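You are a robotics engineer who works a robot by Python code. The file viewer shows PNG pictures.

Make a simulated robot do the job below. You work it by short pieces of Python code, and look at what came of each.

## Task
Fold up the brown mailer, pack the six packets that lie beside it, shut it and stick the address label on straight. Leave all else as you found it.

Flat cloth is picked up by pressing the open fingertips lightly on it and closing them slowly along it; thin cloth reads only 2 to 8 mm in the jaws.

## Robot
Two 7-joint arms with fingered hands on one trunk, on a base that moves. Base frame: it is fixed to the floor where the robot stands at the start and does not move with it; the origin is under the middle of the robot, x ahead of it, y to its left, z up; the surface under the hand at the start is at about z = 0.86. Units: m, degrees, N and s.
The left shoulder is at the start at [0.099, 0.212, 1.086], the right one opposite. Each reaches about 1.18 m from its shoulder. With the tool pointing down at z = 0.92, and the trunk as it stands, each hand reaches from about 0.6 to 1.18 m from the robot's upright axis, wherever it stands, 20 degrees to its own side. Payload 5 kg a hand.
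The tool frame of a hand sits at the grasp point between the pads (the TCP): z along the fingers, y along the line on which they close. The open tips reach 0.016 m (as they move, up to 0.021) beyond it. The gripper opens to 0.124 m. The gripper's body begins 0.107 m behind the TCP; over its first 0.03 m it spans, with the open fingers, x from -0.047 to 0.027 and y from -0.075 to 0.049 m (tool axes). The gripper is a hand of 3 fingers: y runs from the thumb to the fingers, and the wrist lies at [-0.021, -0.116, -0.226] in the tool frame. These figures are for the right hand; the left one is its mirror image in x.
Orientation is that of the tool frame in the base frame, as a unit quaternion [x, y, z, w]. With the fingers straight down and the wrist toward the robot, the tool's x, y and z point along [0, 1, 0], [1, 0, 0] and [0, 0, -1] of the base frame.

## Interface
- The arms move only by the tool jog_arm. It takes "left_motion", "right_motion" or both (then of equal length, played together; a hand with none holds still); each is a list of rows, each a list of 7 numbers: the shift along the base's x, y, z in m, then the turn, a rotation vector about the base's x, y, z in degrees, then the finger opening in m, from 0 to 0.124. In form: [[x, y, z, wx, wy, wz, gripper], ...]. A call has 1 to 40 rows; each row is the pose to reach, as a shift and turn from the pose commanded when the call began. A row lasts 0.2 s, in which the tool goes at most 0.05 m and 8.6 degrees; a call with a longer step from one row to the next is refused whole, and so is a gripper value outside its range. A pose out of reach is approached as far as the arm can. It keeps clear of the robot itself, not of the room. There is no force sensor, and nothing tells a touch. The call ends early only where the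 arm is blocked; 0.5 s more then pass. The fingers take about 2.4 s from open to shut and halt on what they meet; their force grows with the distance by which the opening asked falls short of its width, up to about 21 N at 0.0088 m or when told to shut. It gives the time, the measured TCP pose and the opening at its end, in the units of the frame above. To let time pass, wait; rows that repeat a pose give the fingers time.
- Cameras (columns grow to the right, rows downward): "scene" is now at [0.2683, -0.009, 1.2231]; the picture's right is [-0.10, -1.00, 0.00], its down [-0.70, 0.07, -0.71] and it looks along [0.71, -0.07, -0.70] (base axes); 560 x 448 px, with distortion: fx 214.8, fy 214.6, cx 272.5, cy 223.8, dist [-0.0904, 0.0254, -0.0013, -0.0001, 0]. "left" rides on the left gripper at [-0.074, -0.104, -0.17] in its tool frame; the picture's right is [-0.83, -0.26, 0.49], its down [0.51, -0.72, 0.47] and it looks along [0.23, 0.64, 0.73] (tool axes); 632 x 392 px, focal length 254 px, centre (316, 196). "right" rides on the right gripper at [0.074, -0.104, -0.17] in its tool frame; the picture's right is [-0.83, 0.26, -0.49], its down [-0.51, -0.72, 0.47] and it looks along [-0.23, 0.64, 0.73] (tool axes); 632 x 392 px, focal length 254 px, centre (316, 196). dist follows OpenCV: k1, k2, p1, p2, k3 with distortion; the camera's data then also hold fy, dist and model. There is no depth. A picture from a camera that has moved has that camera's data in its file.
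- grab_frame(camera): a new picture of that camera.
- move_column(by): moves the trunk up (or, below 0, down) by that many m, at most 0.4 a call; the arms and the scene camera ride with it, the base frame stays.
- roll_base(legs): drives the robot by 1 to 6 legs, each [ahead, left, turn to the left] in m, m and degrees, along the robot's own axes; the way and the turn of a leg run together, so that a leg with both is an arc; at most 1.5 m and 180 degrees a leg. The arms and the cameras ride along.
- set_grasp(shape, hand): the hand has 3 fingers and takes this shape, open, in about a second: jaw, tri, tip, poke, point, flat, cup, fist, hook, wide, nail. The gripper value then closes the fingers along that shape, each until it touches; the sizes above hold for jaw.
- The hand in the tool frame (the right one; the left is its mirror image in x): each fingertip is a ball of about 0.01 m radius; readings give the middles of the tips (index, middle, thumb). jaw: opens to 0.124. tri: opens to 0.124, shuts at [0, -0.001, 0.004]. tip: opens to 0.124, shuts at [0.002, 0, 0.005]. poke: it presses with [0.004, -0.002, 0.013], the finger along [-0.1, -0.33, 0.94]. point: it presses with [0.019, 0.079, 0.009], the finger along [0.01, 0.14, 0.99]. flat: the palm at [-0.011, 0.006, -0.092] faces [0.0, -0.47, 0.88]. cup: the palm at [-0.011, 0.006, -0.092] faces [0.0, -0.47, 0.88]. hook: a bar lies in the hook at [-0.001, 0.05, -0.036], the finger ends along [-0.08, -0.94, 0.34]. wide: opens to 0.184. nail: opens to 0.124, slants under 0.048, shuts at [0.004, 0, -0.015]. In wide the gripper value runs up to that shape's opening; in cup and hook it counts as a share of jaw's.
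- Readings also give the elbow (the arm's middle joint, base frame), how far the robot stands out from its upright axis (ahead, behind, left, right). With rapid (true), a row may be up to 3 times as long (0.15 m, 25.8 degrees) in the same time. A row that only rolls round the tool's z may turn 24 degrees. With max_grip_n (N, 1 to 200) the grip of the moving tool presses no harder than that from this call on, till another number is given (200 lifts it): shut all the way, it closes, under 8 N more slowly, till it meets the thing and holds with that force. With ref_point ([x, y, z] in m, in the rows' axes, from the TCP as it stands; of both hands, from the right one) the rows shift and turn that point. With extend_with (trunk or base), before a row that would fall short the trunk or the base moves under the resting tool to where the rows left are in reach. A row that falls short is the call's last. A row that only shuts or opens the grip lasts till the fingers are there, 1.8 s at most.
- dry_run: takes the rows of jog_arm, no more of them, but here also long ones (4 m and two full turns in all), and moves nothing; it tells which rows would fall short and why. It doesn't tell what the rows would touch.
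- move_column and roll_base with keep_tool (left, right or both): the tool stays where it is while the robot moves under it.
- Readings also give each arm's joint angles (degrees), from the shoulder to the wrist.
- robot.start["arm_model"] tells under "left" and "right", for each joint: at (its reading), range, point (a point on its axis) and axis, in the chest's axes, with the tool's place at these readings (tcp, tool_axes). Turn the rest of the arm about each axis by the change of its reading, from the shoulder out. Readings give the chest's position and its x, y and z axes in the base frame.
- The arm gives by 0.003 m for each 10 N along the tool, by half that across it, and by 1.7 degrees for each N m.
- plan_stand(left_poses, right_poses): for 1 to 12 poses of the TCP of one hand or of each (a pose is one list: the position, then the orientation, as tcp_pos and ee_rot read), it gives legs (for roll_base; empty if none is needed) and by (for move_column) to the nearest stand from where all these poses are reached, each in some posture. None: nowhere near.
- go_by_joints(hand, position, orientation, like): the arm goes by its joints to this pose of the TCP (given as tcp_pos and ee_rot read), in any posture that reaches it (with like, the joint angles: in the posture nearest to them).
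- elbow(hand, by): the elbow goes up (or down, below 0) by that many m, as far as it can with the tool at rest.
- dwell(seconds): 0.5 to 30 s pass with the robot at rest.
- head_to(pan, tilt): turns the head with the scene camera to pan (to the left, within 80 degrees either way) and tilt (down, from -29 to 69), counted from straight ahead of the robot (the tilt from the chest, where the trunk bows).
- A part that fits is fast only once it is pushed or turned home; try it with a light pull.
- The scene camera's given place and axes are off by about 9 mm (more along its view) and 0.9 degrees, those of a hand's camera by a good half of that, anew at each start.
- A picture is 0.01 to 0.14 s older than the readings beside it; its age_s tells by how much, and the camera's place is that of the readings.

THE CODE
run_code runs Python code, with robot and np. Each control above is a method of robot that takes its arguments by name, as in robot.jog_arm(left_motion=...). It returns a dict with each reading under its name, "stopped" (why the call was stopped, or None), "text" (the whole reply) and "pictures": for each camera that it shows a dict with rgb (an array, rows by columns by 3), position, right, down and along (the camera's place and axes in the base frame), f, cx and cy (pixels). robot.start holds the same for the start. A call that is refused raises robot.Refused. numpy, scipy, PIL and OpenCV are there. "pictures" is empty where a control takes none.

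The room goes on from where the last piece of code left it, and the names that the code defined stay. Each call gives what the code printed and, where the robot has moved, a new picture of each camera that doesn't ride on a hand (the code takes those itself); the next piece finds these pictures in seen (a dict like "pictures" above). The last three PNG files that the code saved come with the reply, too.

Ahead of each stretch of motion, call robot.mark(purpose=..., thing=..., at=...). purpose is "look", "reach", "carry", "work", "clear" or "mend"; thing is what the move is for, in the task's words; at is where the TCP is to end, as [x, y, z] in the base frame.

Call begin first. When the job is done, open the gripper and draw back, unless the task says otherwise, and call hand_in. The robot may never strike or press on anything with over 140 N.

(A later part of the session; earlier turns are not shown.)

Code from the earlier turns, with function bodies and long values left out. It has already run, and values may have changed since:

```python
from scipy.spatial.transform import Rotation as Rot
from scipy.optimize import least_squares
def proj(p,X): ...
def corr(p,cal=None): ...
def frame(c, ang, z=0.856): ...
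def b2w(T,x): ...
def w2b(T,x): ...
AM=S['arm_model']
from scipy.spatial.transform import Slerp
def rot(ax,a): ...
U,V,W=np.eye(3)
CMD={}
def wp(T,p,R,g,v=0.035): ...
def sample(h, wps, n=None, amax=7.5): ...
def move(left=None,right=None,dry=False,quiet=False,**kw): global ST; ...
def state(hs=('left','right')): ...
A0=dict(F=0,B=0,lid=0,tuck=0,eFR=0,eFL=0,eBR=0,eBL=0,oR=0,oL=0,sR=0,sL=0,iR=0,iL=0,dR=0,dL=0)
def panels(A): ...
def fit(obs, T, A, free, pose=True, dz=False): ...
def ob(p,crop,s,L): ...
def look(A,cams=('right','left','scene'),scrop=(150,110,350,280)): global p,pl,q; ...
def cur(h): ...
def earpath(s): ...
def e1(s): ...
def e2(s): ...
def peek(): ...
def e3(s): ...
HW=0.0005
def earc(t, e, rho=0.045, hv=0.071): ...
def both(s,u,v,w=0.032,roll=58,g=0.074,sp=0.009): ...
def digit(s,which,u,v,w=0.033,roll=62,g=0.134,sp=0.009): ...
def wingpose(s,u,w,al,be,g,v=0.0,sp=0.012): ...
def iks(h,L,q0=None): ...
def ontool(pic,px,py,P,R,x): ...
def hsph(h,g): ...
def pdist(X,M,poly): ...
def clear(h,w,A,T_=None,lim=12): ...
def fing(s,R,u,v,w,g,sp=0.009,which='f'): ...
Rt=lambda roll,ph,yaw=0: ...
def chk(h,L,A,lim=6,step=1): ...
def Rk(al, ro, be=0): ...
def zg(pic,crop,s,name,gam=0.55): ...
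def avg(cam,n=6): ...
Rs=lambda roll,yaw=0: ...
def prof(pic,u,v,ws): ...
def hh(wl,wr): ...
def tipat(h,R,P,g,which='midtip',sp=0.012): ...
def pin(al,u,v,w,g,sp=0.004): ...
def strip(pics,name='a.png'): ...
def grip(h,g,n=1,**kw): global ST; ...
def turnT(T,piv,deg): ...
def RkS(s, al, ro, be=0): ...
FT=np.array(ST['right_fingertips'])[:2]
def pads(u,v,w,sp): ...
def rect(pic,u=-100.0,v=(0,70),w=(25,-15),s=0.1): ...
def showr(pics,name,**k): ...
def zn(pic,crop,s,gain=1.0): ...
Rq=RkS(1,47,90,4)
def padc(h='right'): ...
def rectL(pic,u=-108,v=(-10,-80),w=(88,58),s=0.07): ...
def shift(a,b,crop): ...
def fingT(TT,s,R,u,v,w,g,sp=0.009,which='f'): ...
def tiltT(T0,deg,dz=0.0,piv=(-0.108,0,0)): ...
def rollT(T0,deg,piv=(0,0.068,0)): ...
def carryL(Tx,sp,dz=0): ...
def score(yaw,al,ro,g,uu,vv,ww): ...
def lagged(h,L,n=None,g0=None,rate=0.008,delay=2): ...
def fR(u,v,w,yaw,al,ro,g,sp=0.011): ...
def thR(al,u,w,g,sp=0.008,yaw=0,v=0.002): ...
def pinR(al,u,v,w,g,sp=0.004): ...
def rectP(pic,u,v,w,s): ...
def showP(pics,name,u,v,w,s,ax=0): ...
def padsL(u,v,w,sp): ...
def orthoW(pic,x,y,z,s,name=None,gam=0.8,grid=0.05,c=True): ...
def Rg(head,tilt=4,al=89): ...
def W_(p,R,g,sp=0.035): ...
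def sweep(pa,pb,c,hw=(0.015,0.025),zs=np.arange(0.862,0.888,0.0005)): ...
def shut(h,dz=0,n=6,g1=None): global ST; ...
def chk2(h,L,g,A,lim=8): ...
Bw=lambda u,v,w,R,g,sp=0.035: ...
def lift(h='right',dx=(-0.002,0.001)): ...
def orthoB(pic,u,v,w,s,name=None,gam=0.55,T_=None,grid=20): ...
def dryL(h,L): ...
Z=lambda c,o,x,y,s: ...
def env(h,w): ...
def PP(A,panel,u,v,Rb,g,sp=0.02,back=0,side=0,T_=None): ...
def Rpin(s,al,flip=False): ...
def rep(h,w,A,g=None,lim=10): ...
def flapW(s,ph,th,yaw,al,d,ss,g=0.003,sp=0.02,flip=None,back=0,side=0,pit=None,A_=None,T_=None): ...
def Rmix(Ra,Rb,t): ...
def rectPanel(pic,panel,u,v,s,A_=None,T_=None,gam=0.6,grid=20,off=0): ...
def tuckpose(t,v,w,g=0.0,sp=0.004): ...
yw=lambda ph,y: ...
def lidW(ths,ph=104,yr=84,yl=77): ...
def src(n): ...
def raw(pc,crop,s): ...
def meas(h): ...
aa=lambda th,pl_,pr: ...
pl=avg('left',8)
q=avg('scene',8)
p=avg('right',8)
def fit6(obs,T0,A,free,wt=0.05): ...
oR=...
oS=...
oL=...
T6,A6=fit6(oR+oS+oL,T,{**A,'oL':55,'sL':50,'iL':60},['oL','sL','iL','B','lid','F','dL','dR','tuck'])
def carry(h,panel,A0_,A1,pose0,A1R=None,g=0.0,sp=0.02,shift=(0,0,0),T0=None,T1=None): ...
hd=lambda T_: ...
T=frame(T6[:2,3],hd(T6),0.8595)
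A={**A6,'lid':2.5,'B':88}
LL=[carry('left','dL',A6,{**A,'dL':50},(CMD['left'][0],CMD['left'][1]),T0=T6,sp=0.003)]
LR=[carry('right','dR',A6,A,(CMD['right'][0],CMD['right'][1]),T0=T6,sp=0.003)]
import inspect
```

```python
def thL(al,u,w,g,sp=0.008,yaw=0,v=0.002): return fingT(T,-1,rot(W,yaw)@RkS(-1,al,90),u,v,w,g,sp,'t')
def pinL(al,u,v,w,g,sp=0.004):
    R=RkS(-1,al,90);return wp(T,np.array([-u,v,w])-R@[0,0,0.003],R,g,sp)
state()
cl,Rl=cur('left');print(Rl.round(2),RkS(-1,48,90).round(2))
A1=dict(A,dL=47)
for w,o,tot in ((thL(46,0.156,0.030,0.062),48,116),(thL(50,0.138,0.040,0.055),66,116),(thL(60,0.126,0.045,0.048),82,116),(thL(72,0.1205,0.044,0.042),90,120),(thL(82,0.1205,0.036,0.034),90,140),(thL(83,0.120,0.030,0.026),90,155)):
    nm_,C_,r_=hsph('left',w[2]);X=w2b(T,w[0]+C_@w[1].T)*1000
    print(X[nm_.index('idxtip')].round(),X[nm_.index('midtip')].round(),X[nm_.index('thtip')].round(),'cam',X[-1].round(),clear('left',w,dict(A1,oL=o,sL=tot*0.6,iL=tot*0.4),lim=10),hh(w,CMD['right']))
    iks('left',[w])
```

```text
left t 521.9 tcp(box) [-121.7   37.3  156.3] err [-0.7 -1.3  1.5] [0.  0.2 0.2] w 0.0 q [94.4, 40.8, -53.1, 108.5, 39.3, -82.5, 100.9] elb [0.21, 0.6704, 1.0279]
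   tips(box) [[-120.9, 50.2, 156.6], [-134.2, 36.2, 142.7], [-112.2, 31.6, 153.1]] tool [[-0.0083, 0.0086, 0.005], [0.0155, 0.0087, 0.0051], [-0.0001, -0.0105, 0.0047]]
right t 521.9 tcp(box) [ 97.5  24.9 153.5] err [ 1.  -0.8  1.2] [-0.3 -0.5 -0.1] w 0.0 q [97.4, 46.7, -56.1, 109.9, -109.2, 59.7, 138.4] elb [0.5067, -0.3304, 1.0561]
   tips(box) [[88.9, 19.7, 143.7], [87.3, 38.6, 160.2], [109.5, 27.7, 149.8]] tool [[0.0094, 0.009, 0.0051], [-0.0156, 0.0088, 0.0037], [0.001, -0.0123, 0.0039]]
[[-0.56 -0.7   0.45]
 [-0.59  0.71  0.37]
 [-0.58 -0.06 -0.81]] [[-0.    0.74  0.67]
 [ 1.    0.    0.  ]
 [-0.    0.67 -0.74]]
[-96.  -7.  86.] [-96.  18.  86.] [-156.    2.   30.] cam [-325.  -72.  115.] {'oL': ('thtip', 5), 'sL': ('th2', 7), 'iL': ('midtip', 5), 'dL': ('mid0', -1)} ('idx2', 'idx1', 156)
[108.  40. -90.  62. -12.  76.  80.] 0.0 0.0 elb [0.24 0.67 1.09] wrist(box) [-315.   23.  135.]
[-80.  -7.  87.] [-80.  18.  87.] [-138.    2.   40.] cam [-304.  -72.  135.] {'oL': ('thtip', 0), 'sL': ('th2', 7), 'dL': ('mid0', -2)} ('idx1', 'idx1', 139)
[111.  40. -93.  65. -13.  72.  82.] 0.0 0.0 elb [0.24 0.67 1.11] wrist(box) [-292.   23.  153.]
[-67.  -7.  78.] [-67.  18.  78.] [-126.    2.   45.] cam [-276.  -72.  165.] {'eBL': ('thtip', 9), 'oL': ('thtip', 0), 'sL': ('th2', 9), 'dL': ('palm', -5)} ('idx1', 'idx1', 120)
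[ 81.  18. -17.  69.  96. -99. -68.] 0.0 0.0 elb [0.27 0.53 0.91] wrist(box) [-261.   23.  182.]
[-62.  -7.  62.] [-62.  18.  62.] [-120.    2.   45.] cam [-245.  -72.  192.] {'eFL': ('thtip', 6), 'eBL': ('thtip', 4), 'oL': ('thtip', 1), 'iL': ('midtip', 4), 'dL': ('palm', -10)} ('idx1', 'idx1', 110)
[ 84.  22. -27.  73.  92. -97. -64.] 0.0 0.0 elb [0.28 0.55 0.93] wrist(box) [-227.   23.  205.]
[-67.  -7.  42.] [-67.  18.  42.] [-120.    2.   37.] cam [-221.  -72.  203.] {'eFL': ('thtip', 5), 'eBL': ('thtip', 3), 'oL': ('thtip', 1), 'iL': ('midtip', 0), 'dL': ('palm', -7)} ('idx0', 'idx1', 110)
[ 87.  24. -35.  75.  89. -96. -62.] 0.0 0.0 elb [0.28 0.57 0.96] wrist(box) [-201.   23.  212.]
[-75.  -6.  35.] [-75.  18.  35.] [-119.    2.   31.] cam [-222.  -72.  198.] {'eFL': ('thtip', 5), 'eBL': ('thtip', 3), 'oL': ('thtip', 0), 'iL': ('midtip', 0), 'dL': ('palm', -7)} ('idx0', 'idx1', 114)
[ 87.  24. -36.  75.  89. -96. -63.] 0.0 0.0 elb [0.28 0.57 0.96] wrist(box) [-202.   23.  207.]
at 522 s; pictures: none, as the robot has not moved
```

```python
print(np.array(AM['left']['range']).round(),np.array(AM['right']['range']).round())
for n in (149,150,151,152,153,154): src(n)
print(Rq.round(2),FT)
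```

```text
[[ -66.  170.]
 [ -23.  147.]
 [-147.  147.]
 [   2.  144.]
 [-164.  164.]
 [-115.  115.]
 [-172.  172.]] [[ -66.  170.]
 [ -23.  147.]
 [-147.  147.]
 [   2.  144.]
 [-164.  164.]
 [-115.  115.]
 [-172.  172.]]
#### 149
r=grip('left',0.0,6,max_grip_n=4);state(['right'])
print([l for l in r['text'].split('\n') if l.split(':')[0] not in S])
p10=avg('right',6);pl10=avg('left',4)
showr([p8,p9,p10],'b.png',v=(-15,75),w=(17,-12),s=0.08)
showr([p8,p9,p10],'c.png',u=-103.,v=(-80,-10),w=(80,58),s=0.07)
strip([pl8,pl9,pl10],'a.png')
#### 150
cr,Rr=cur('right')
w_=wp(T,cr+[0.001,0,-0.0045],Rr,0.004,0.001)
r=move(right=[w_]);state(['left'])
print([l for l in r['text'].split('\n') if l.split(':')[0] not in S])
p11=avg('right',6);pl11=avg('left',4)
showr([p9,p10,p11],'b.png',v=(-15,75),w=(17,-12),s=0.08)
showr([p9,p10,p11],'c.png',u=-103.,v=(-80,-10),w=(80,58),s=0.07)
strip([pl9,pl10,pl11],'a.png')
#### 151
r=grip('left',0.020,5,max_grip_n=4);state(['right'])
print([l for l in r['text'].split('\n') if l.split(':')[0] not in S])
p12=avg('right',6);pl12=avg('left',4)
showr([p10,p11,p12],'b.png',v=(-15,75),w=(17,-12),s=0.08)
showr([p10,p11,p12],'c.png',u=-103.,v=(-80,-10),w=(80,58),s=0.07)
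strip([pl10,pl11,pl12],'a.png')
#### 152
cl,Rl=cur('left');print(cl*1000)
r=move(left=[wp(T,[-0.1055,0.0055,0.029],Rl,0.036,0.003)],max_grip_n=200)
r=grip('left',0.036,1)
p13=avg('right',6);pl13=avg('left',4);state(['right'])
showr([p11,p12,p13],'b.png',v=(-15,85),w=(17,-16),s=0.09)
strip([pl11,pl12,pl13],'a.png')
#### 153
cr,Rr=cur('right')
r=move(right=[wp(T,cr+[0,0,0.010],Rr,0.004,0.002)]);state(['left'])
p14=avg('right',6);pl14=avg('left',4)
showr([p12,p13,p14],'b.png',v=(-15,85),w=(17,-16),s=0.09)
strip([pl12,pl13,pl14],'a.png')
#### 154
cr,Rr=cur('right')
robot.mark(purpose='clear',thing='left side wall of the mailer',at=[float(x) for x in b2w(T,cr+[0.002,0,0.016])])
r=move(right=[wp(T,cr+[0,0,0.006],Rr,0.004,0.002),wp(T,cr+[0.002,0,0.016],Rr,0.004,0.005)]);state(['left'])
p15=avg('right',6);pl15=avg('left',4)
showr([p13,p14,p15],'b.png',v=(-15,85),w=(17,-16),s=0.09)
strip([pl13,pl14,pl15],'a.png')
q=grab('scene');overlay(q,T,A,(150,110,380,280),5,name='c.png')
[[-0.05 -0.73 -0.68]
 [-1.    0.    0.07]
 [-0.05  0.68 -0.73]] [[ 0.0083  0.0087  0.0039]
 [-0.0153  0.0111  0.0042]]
at 522 s; pictures: none, as the robot has not moved
```

```python
def thL(al,u,w,g,sp=0.008,lean=0,v=0.002,yaw=0): return fingT(T,-1,rot(W,yaw)@rot(U,lean)@RkS(-1,al,90),u,v,w,g,sp,'t')
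def pinL(al,u,v,w,g,sp=0.004,lean=0):
    R=rot(U,lean)@RkS(-1,al,90);return wp(T,np.array([-u,v,w])-R@[0,0,0.003],R,g,sp)
cl,Rl=cur('left')
def Rmid(Ra,Rb,t): return Slerp([0,1],Rot.from_matrix(np.array([Ra,Rb])))(t).as_matrix()
Rs0=rot(U,5)@RkS(-1,46,90)
print(Rot.from_matrix(Rs0@Rl.T).as_rotvec(degrees=True))
L1=[wp(T,cl-Rl[:,2]*0.006,Rl,0.022,0.004),wp(T,cl-Rl[:,2]*0.040+[-0.004,-0.004,0],Rmid(Rl,Rs0,0.05),0.035,0.012),
    wp(T,(-0.178,0.002,0.165),Rmid(Rl,Rs0,0.3),0.05,0.02),wp(T,(-0.188,-0.002,0.125),Rmid(Rl,Rs0,0.7),0.066,0.02),
    thL(46,0.188,0.064,0.066,0.02,5),thL(46,0.158,0.030,0.064,0.012,5)]
for w in L1: print((w2b(T,w[0])*1000).round())
chk('left',L1,dict(A,dL=49),lim=5)
n=sample('left',L1);P=sample('left',L1,n);iks('left',P[::3])
r=move(left=L1,dry=True)
```

```text
[  69.33086916   21.39948197 -108.83787744]
[-124.   36.  160.]
[-143.   20.  187.]
[-178.    2.  165.]
[-188.   -2.  125.]
[-160.   -1.   97.]
[-130.   -1.   62.]
0 [-122.   37.  157.] {'dL': ('idxtip', 0)}
19 [-171.   -1.  108.] {'dL': ('midtip', -2)}
20 [-166.   -1.  103.] {'dL': ('midtip', -2)}
21 [-160.   -1.   98.] {'dL': ('mid2', 4)}
[ 94.  41. -53. 109.  39. -82. 101.] 0.0 0.0 elb [0.21 0.67 1.03] wrist(box) [-158. -102.  297.]
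[ 94.  44. -52. 111.  42. -80.  97.] 0.0 0.0 elb [0.19 0.68 1.04] wrist(box) [-178. -116.  312.]
[ 90.  51. -50. 113.  46. -63.  84.] 0.0 0.0 elb [0.13 0.71 1.04] wrist(box) [-227. -135.  295.]
[ 86.  58. -51. 109.  61. -38.  57.] 0.0 0.0 elb [0.07 0.73 1.04] wrist(box) [-288. -138.  256.]
[ 75.  52. -36. 101.  94. -36.   3.] 0.0 0.0 elb [0.08 0.71 0.98] wrist(box) [-329. -116.  221.]
[ 72.  43. -25.  89. 113. -54. -36.] 0.0 0.0 elb [0.12 0.66 0.92] wrist(box) [-360.  -80.  194.]
[ 76.  35. -24.  77. 120. -74. -60.] 0.0 0.0 elb [0.17 0.63 0.92] wrist(box) [-363.  -35.  178.]
[ 83.  29. -27.  64. 122. -92. -79.] 0.0 0.0 elb [0.24 0.6  0.94] wrist(box) [-346.   12.  172.]
[ 82.  28. -28.  64. 121. -91. -81.] 0.0 0.0 elb [0.24 0.59 0.93] wrist(box) [-324.   14.  146.]
26 rows: every row is in reach
left fingertips at the last pose, as now bent (base frame): [[0.678, 0.417, 0.924], [0.701, 0.42, 0.926], [0.685, 0.433, 0.911]]
at 522 s; pictures: scene
```

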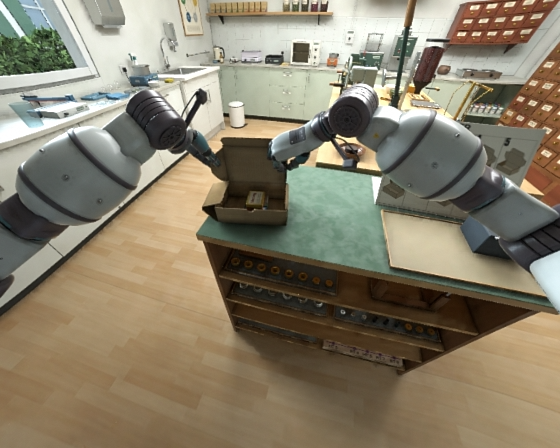

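```python
L1=[wp(T,cl-Rl[:,2]*0.006,Rl,0.022,0.004),wp(T,cl-Rl[:,2]*0.040+[-0.004,-0.004,0],Rmid(Rl,Rs0,0.05),0.035,0.012),
    wp(T,(-0.178,-0.002,0.165),Rmid(Rl,Rs0,0.3),0.05,0.02),wp(T,(-0.188,-0.014,0.125),Rmid(Rl,Rs0,0.7),0.066,0.02),
    thL(46,0.188,0.064,0.066,0.02,5,v=-0.006),thL(46,0.158,0.030,0.064,0.012,5,v=0.001)]
chk('left',L1,dict(A,dL=49),lim=5)
robot.mark(purpose='mend',thing='left side wall of the mailer, which sprang open',at=[float(x) for x in L1[-1][0]])
r=move(left=L1,max_grip_n=200);state(['right'])
A['dL']=48
look(A,scrop=(130,80,380,280))
```

```text
0 [-122.   37.  157.] {'dL': ('idxtip', 0)}
19 [-171.  -11.  108.] {'dL': ('midtip', 5)}
left t 527.6 tcp(box) [-130.4   -2.    61.7] err [-0.1 -0.2 -0.5] [-0.1 -0.1  0. ] w 0.0645 q [84.2, 31.9, -38.1, 64.8, 129.2, -85.7, -84.2] elb [0.2279, 0.6161, 0.9505]
   tips(box) [[-97.0, -13.4, 86.0], [-97.2, 11.3, 88.5], [-158.7, 1.0, 29.6]] tool [[-0.0093, 0.0415, 0.0051], [0.0155, 0.0416, 0.0047], [0.0002, -0.0428, 0.0034]]
right t 527.6 tcp(box) [ 97.2  24.8 153.4] err [ 0.8 -0.9  1.1] [ 0.1  0.1 -0.1] w 0.0 q [97.1, 46.9, -55.9, 110.1, -109.4, 59.1, 138.4] elb [0.5071, -0.3297, 1.0576]
   tips(box) [[89.5, 20.6, 144.3], [86.8, 39.1, 158.8], [108.8, 28.4, 150.1]] tool [[0.0084, 0.008, 0.0051], [-0.0153, 0.0091, 0.0053], [0.0001, -0.0119, 0.004]]
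at 528 s; pictures: scene, a.png, b.png, c.png
```

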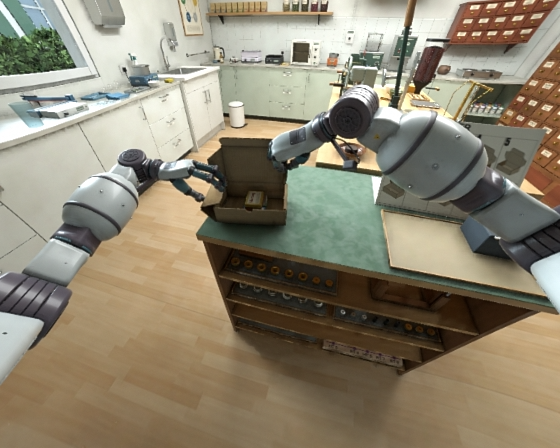

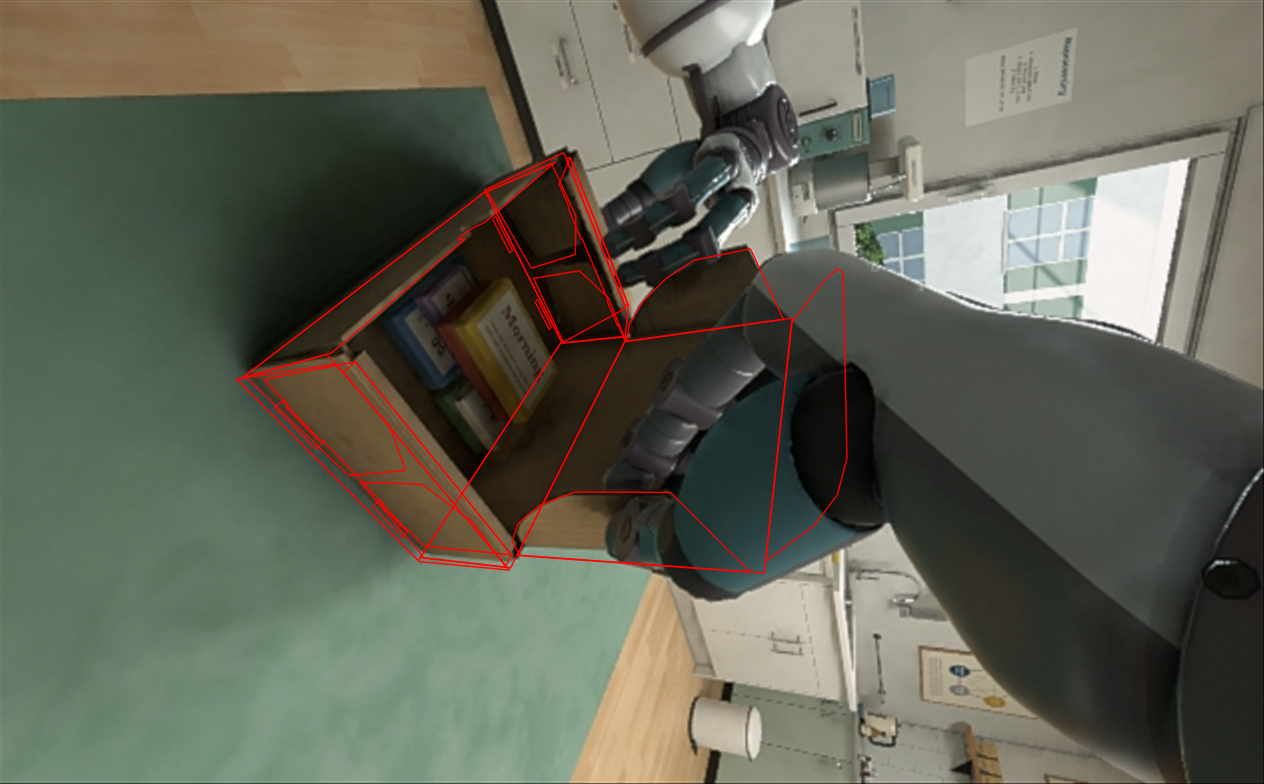

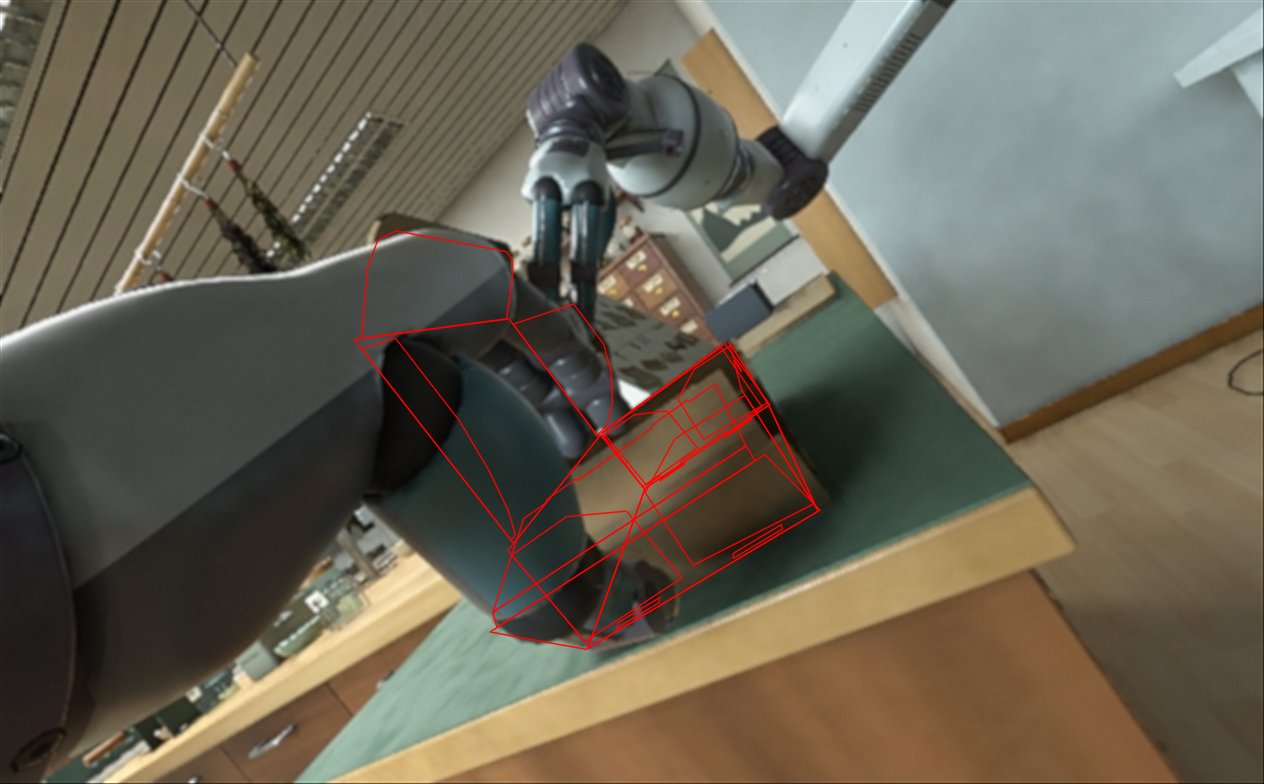

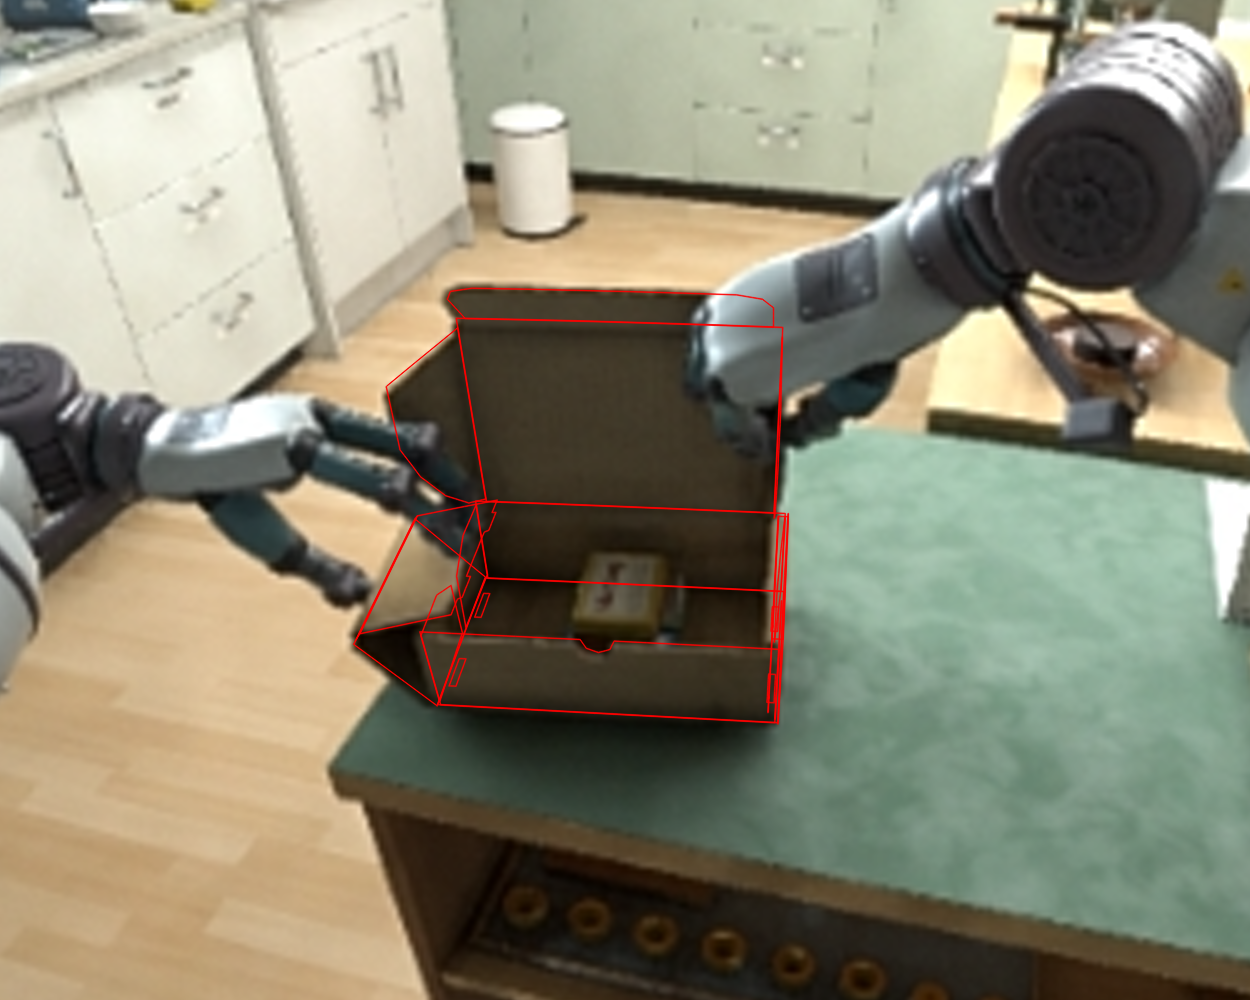

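```python
pr=avg('right',6);pL=avg('left',8);qs=avg('scene',8)
zg(pL,(280,150,440,335),6,'a.png',0.6)
zg(pr,(105,60,335,300),5,'b.png',0.6)
zg(qs,(192,130,300,235),10,'c.png',0.6)
```

```text
at 528 s; pictures: a.png, b.png, c.png
```

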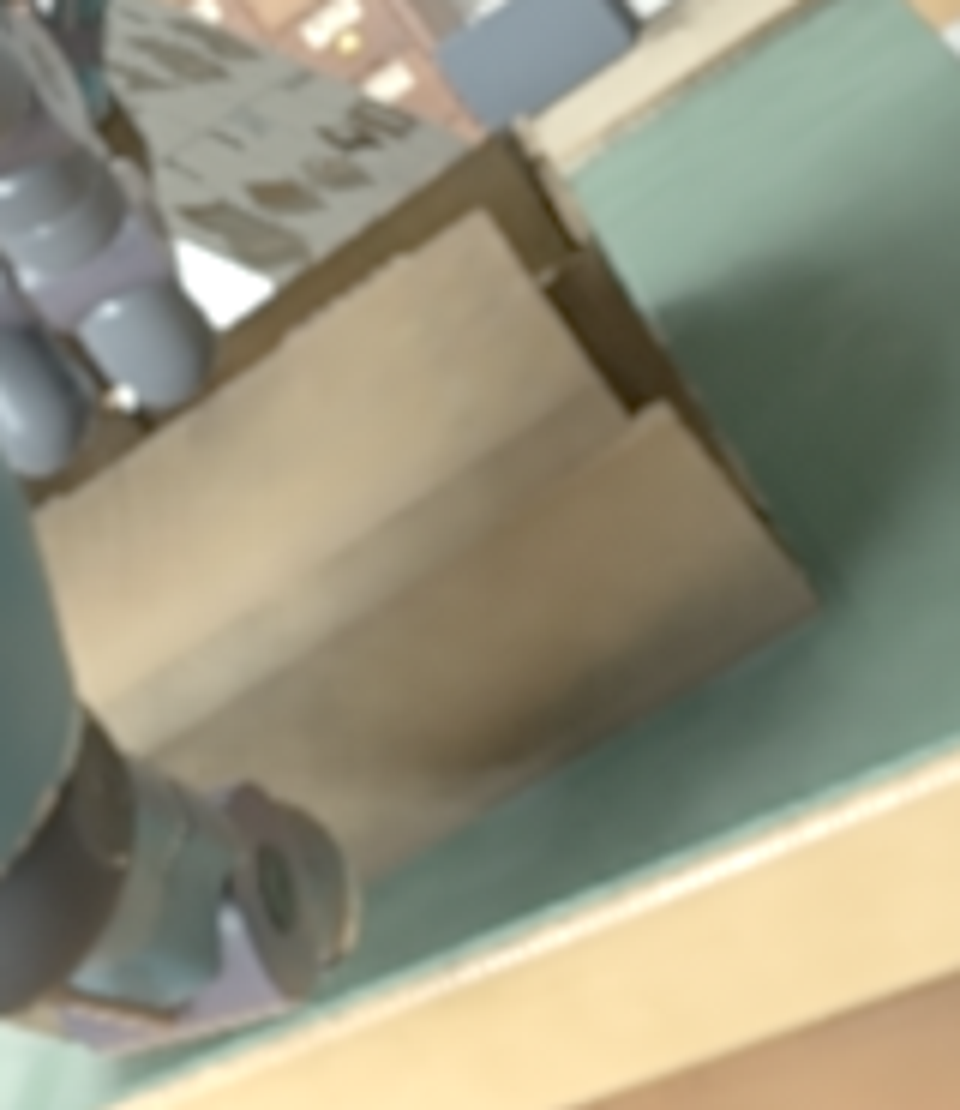

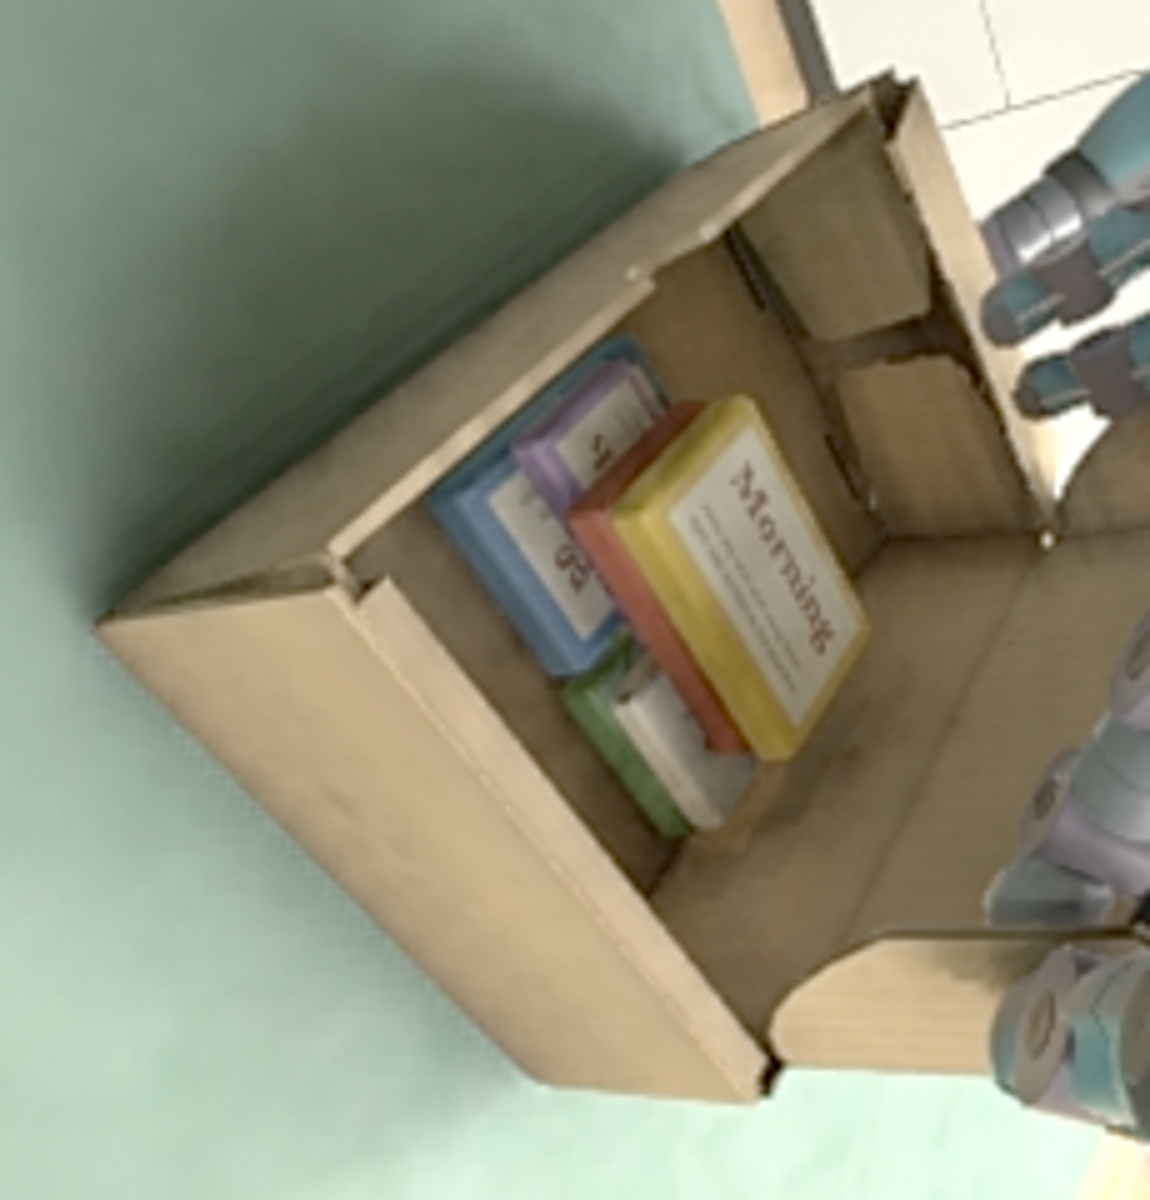

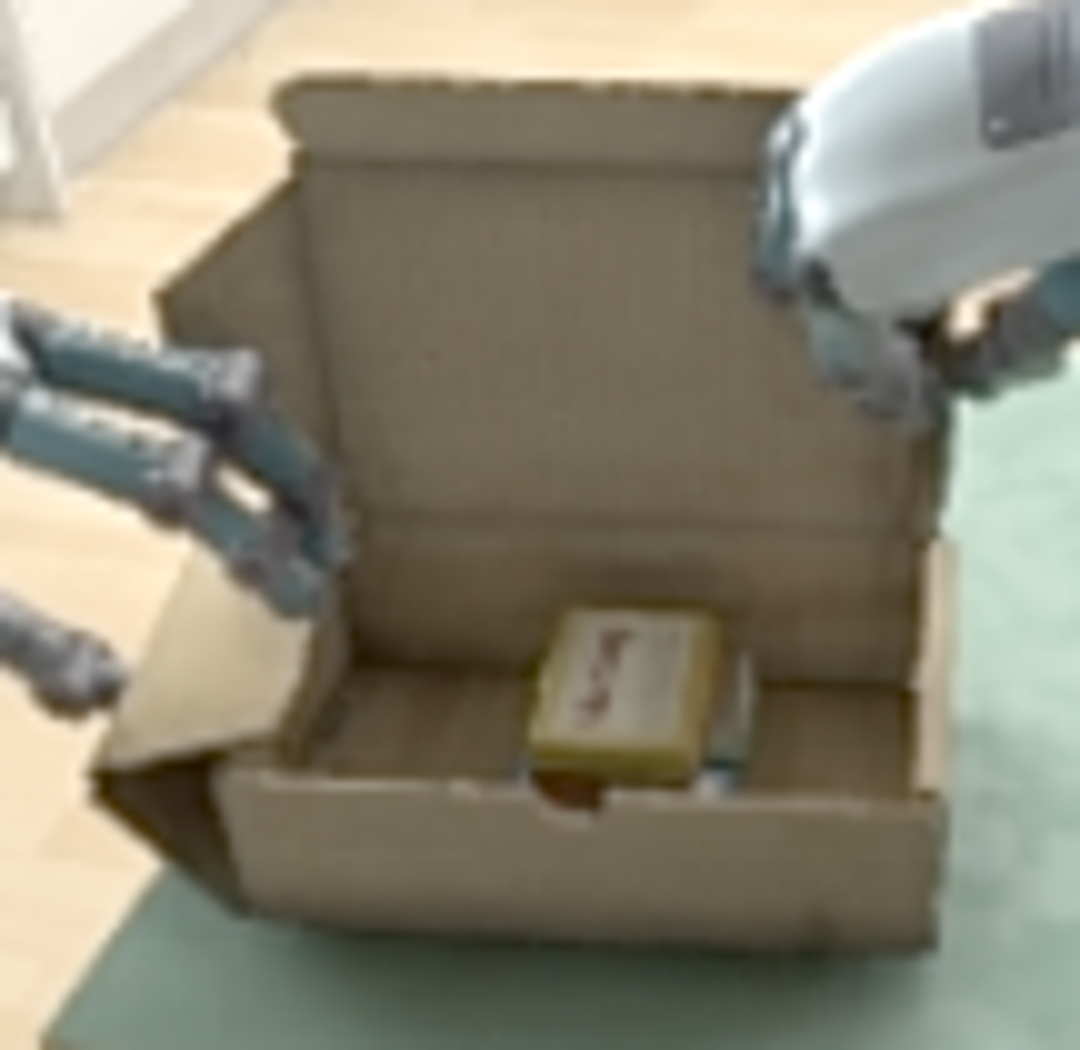

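```python
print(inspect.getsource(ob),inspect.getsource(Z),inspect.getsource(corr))
def O_(pic,org,s,L): return [(pic,org[0]+(x+.5)/s-.5,org[1]+(y+.5)/s-.5,n,u,v) for x,y,n,u,v in L]
obs=O_(pL,(280,150),6,[(823,603,'oL',-108,-68),(667,398,'oL',-173,-68),(478,207,'iL',-241,-62)])+O_(pr,(105,60),5,[(97,628,'oR',108,-68),(335,590,'oR',173,-68),(755,1103,'oR',173,68),(537,1083,'oR',108,68),(890,70,'oL',-173,-68),(1047,540,'B',-100,131)])+O_(qs,(192,130),10,[(90,780,'oL',-173,-68),(245,912,'F',-107,-67),(935,948,'F',108,-67),(940,800,'F',107,-131),(213,770,'F',-106,-131)])
Tn,An=fit(obs,T,A,['oL','F','iL'],dz=True)
T6,A6=fit6(obs,T,A,['oL','F','iL'])
```

```text
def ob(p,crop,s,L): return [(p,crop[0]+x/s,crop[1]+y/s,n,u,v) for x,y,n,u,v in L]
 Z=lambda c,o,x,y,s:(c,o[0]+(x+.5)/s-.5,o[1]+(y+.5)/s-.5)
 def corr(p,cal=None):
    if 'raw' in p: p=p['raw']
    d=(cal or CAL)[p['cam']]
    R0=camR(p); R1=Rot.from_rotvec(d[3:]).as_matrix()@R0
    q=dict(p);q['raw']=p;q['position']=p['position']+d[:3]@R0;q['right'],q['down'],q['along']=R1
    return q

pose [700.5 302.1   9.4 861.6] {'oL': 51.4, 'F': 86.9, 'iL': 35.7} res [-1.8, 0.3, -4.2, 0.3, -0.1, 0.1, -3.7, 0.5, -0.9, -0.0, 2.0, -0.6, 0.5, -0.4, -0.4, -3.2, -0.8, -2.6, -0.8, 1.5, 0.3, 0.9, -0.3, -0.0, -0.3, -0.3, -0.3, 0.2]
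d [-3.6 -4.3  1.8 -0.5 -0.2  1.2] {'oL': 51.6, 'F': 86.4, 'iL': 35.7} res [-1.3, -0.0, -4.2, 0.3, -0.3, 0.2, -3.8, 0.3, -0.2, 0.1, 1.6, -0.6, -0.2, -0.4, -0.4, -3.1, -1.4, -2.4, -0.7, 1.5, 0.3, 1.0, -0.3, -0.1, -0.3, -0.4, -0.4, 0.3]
at 528 s; pictures: none, as the robot has not moved
```

```python
T=frame((0.7005,0.3020),9.4,0.860);A.update(oL=51,F=86.5,iL=36)
Q=[thL(50,0.138,0.040,0.058,0.007,5),thL(60,0.126,0.045,0.050,0.006,5),thL(72,0.1205,0.044,0.042,0.005,5),thL(82,0.1205,0.036,0.034,0.003,4),thL(83,0.120,0.030,0.026,0.002,4)]
for w,(o,tot) in zip(Q,((66,116),(82,116),(90,120),(90,140),(90,155))):
    nm_,C_,r_=hsph('left',w[2]);X=w2b(T,w[0]+C_@w[1].T)*1000
    print(X[nm_.index('idxtip')].round(),X[nm_.index('midtip')].round(),X[nm_.index('thtip')].round(),clear('left',w,dict(A,oL=o,sL=tot*0.6,iL=tot*0.4),lim=8))
iks('left',Q)
AL=dict(A,oL=90,sL=88,iL=92)
for lean in (0,2,4):
  for v in (0.002,0.005):
    pz=pinL(82,0.1068,v,0.0155,0.0,lean=lean);pz2=pinL(75,0.1068,v,0.024,0.0,lean=lean)
    print(lean,v,clear('left',pz,AL,lim=4).get('dL'),clear('left',pz2,AL,lim=4).get('dL'),[hh(pz,pads(-u,-0.0475,w,0.01))[2] for u,w in ((0.102,0.088),(0.0955,0.086),(0.094,0.080),(0.093,0.072))])
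print(clear('right',pads(-0.094,-0.0475,0.080,0.01),AL,lim=15))
iks('right',[pads(-0.094,-0.0475,0.080,0.01)])
```

```text
[-78. -11.  88.] [-78.  14.  90.] [-138.    2.   40.] {'oL': ('thtip', 0), 'sL': ('th2', 7), 'dL': ('mid0', 7)}
[-65.  -9.  78.] [-65.  15.  80.] [-126.    2.   45.] {'oL': ('thtip', 0), 'dL': ('palm', 5)}
[-62.  -8.  61.] [-62.  16.  63.] [-120.    2.   45.] {'eFL': ('thtip', 6), 'eBL': ('thtip', 4), 'oL': ('thtip', 1), 'iL': ('idxtip', 4), 'dL': ('palm', 0)}
[-67.  -7.  42.] [-67.  18.  44.] [-120.    2.   37.] {'eFL': ('thtip', 5), 'eBL': ('thtip', 3), 'oL': ('thtip', 1), 'iL': ('idxtip', -1), 'dL': ('palm', 1)}
[-75.  -7.  34.] [-75.  18.  36.] [-119.    2.   31.] {'eFL': ('thtip', 4), 'eBL': ('thtip', 3), 'oL': ('thtip', 0), 'iL': ('idxtip', 0), 'dL': ('palm', 0)}
[ 84.  33. -39.  70. 126. -82. -80.] 0.0 0.0 elb [0.22 0.62 0.95] wrist(box) [-291.   13.  156.]
[ 87.  34. -44.  75. 119. -79. -75.] 0.0 0.0 elb [0.23 0.63 0.97] wrist(box) [-260.   11.  183.]
[ 91.  35. -49.  78. 110. -79. -68.] 0.0 0.0 elb [0.24 0.64 1.  ] wrist(box) [-227.    9.  206.]
[ 95.  34. -54.  80. 103. -80. -63.] 0.0 0.0 elb [0.25 0.64 1.01] wrist(box) [-201.   11.  213.]
[ 95.  35. -54.  80. 102. -80. -64.] 0.0 0.0 elb [0.25 0.64 1.01] wrist(box) [-202.   11.  208.]
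0 0.002 ('palm', -12) ('palm', -8) [6, 7, 7, 7]
0 0.005 ('palm', -15) ('palm', -11) [9, 10, 10, 10]
2 0.002 ('palm', -7) ('palm', -4) [2, 3, 4, 4]
2 0.005 ('palm', -10) ('palm', -7) [5, 6, 7, 7]
4 0.002 ('palm', -3) ('palm', 0) [-2, -1, 0, 0]
4 0.005 ('palm', -6) ('palm', -3) [1, 2, 3, 3]
{'F': ('th2', 7), 'eFL': ('idxtip', 9), 'oL': ('idxtip', 7), 'sL': ('idxtip', 4), 'iL': ('idxtip', 4)}
[ 75.  28. -42.  98. -79.  46. 130.] 0.0 0.0 elb [ 0.46 -0.22  0.88] wrist(box) [101. -43. 153.]
at 528 s; pictures: none, as the robot has not moved
```

```python
robot.mark(purpose='mend',thing='left inner wall of the mailer, rolled over the ears again',at=[float(x) for x in Q[-1][0]])
r=move(left=Q);state(['right'])
A.update(oL=90,sL=80,iL=78);look(A,scrop=(160,110,340,260))
```

```text
left t 531.3 tcp(box) [-98.1   0.2  37.2] err [-0.6 -1.3  0.4] [ 0.  -0.2 -0.1] w 0.0247 q [94.7, 34.8, -54.5, 79.7, 102.2, -80.0, -63.9] elb [0.244, 0.636, 1.0176]
   tips(box) [[-79.7, -7.8, 34.7], [-76.7, 15.6, 37.9], [-114.2, 0.0, 33.0]] tool [[-0.0082, 0.018, 0.0042], [0.0154, 0.0211, 0.0031], [-0.0005, -0.0165, 0.0021]]
right t 531.3 tcp(box) [101.6  27.  152.7] err [ 0.8 -0.6  0.9] [ 0.1  0.1 -0.1] w 0.0013 q [97.0, 46.9, -56.0, 110.1, -109.4, 59.1, 138.3] elb [0.5071, -0.3297, 1.0576]
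   tips(box) [[92.9, 22.7, 143.5], [93.0, 41.4, 158.9], [113.7, 29.1, 148.9]] tool [[0.0086, 0.0089, 0.0051], [-0.0156, 0.0075, 0.0045], [0.0013, -0.0123, 0.0036]]
at 531 s; pictures: scene, a.png, b.png, c.png
```

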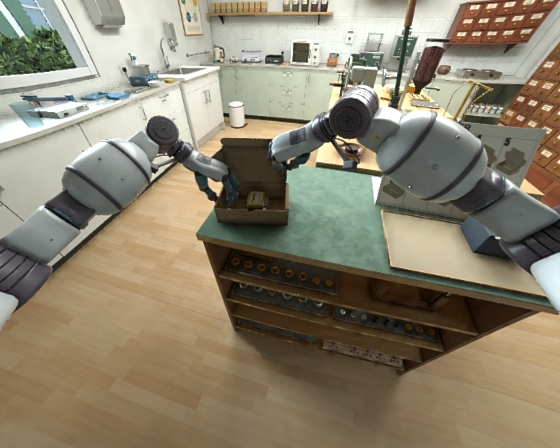

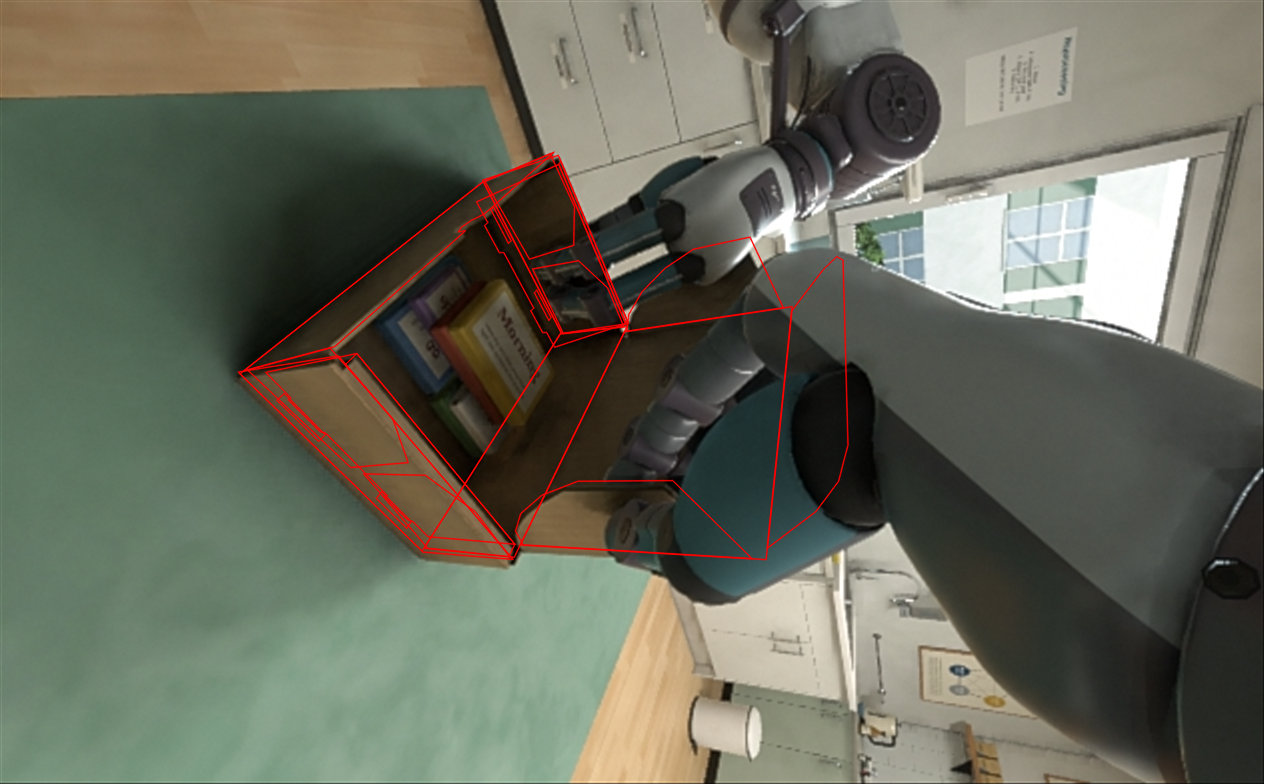

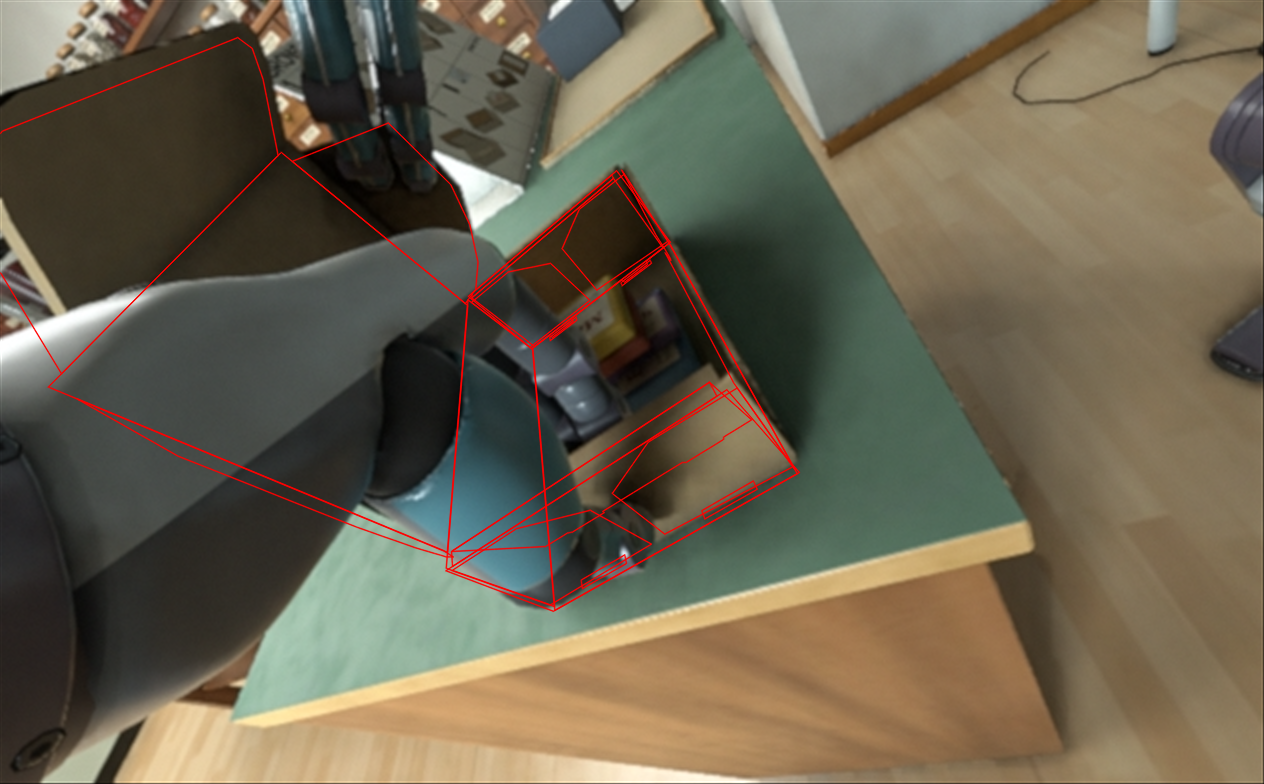

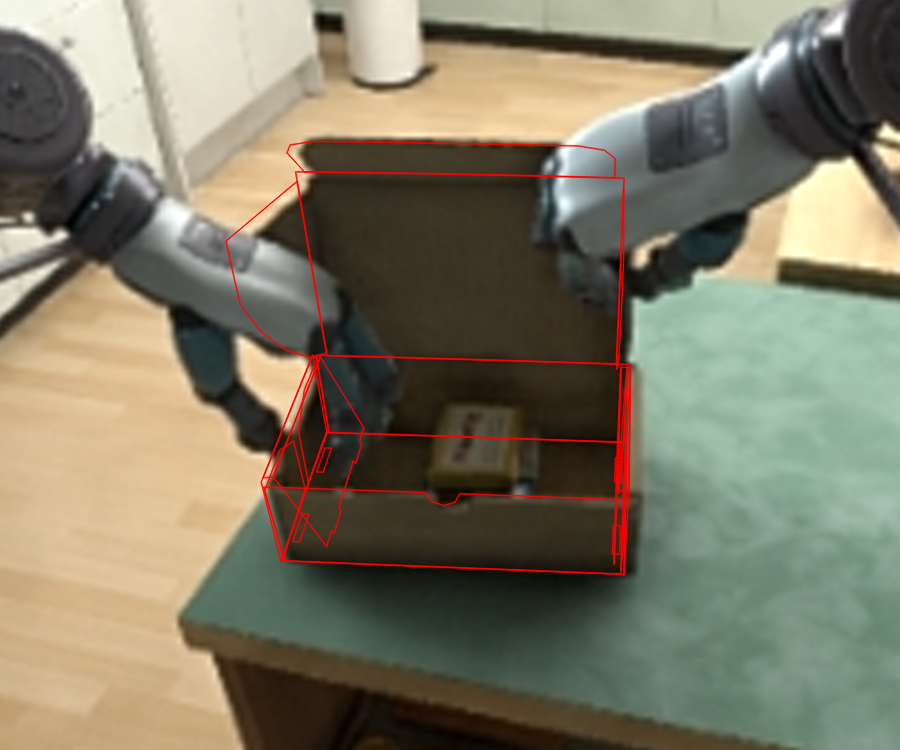

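```python
r=robot.grab_frame(camera='left');print({k:r[k] for k in r if 'left' in k and k!='pictures'})
pr=avg('right',6);pL=avg('left',8);qs=avg('scene',8)
zg(pL,(225,70,415,300),5,'a.png',0.6)
zg(pr,(105,60,335,300),5,'b.png',0.55)
zg(qs,(192,130,300,235),10,'c.png',0.6)
```

```text
{}
at 531 s; pictures: a.png, b.png, c.png
```

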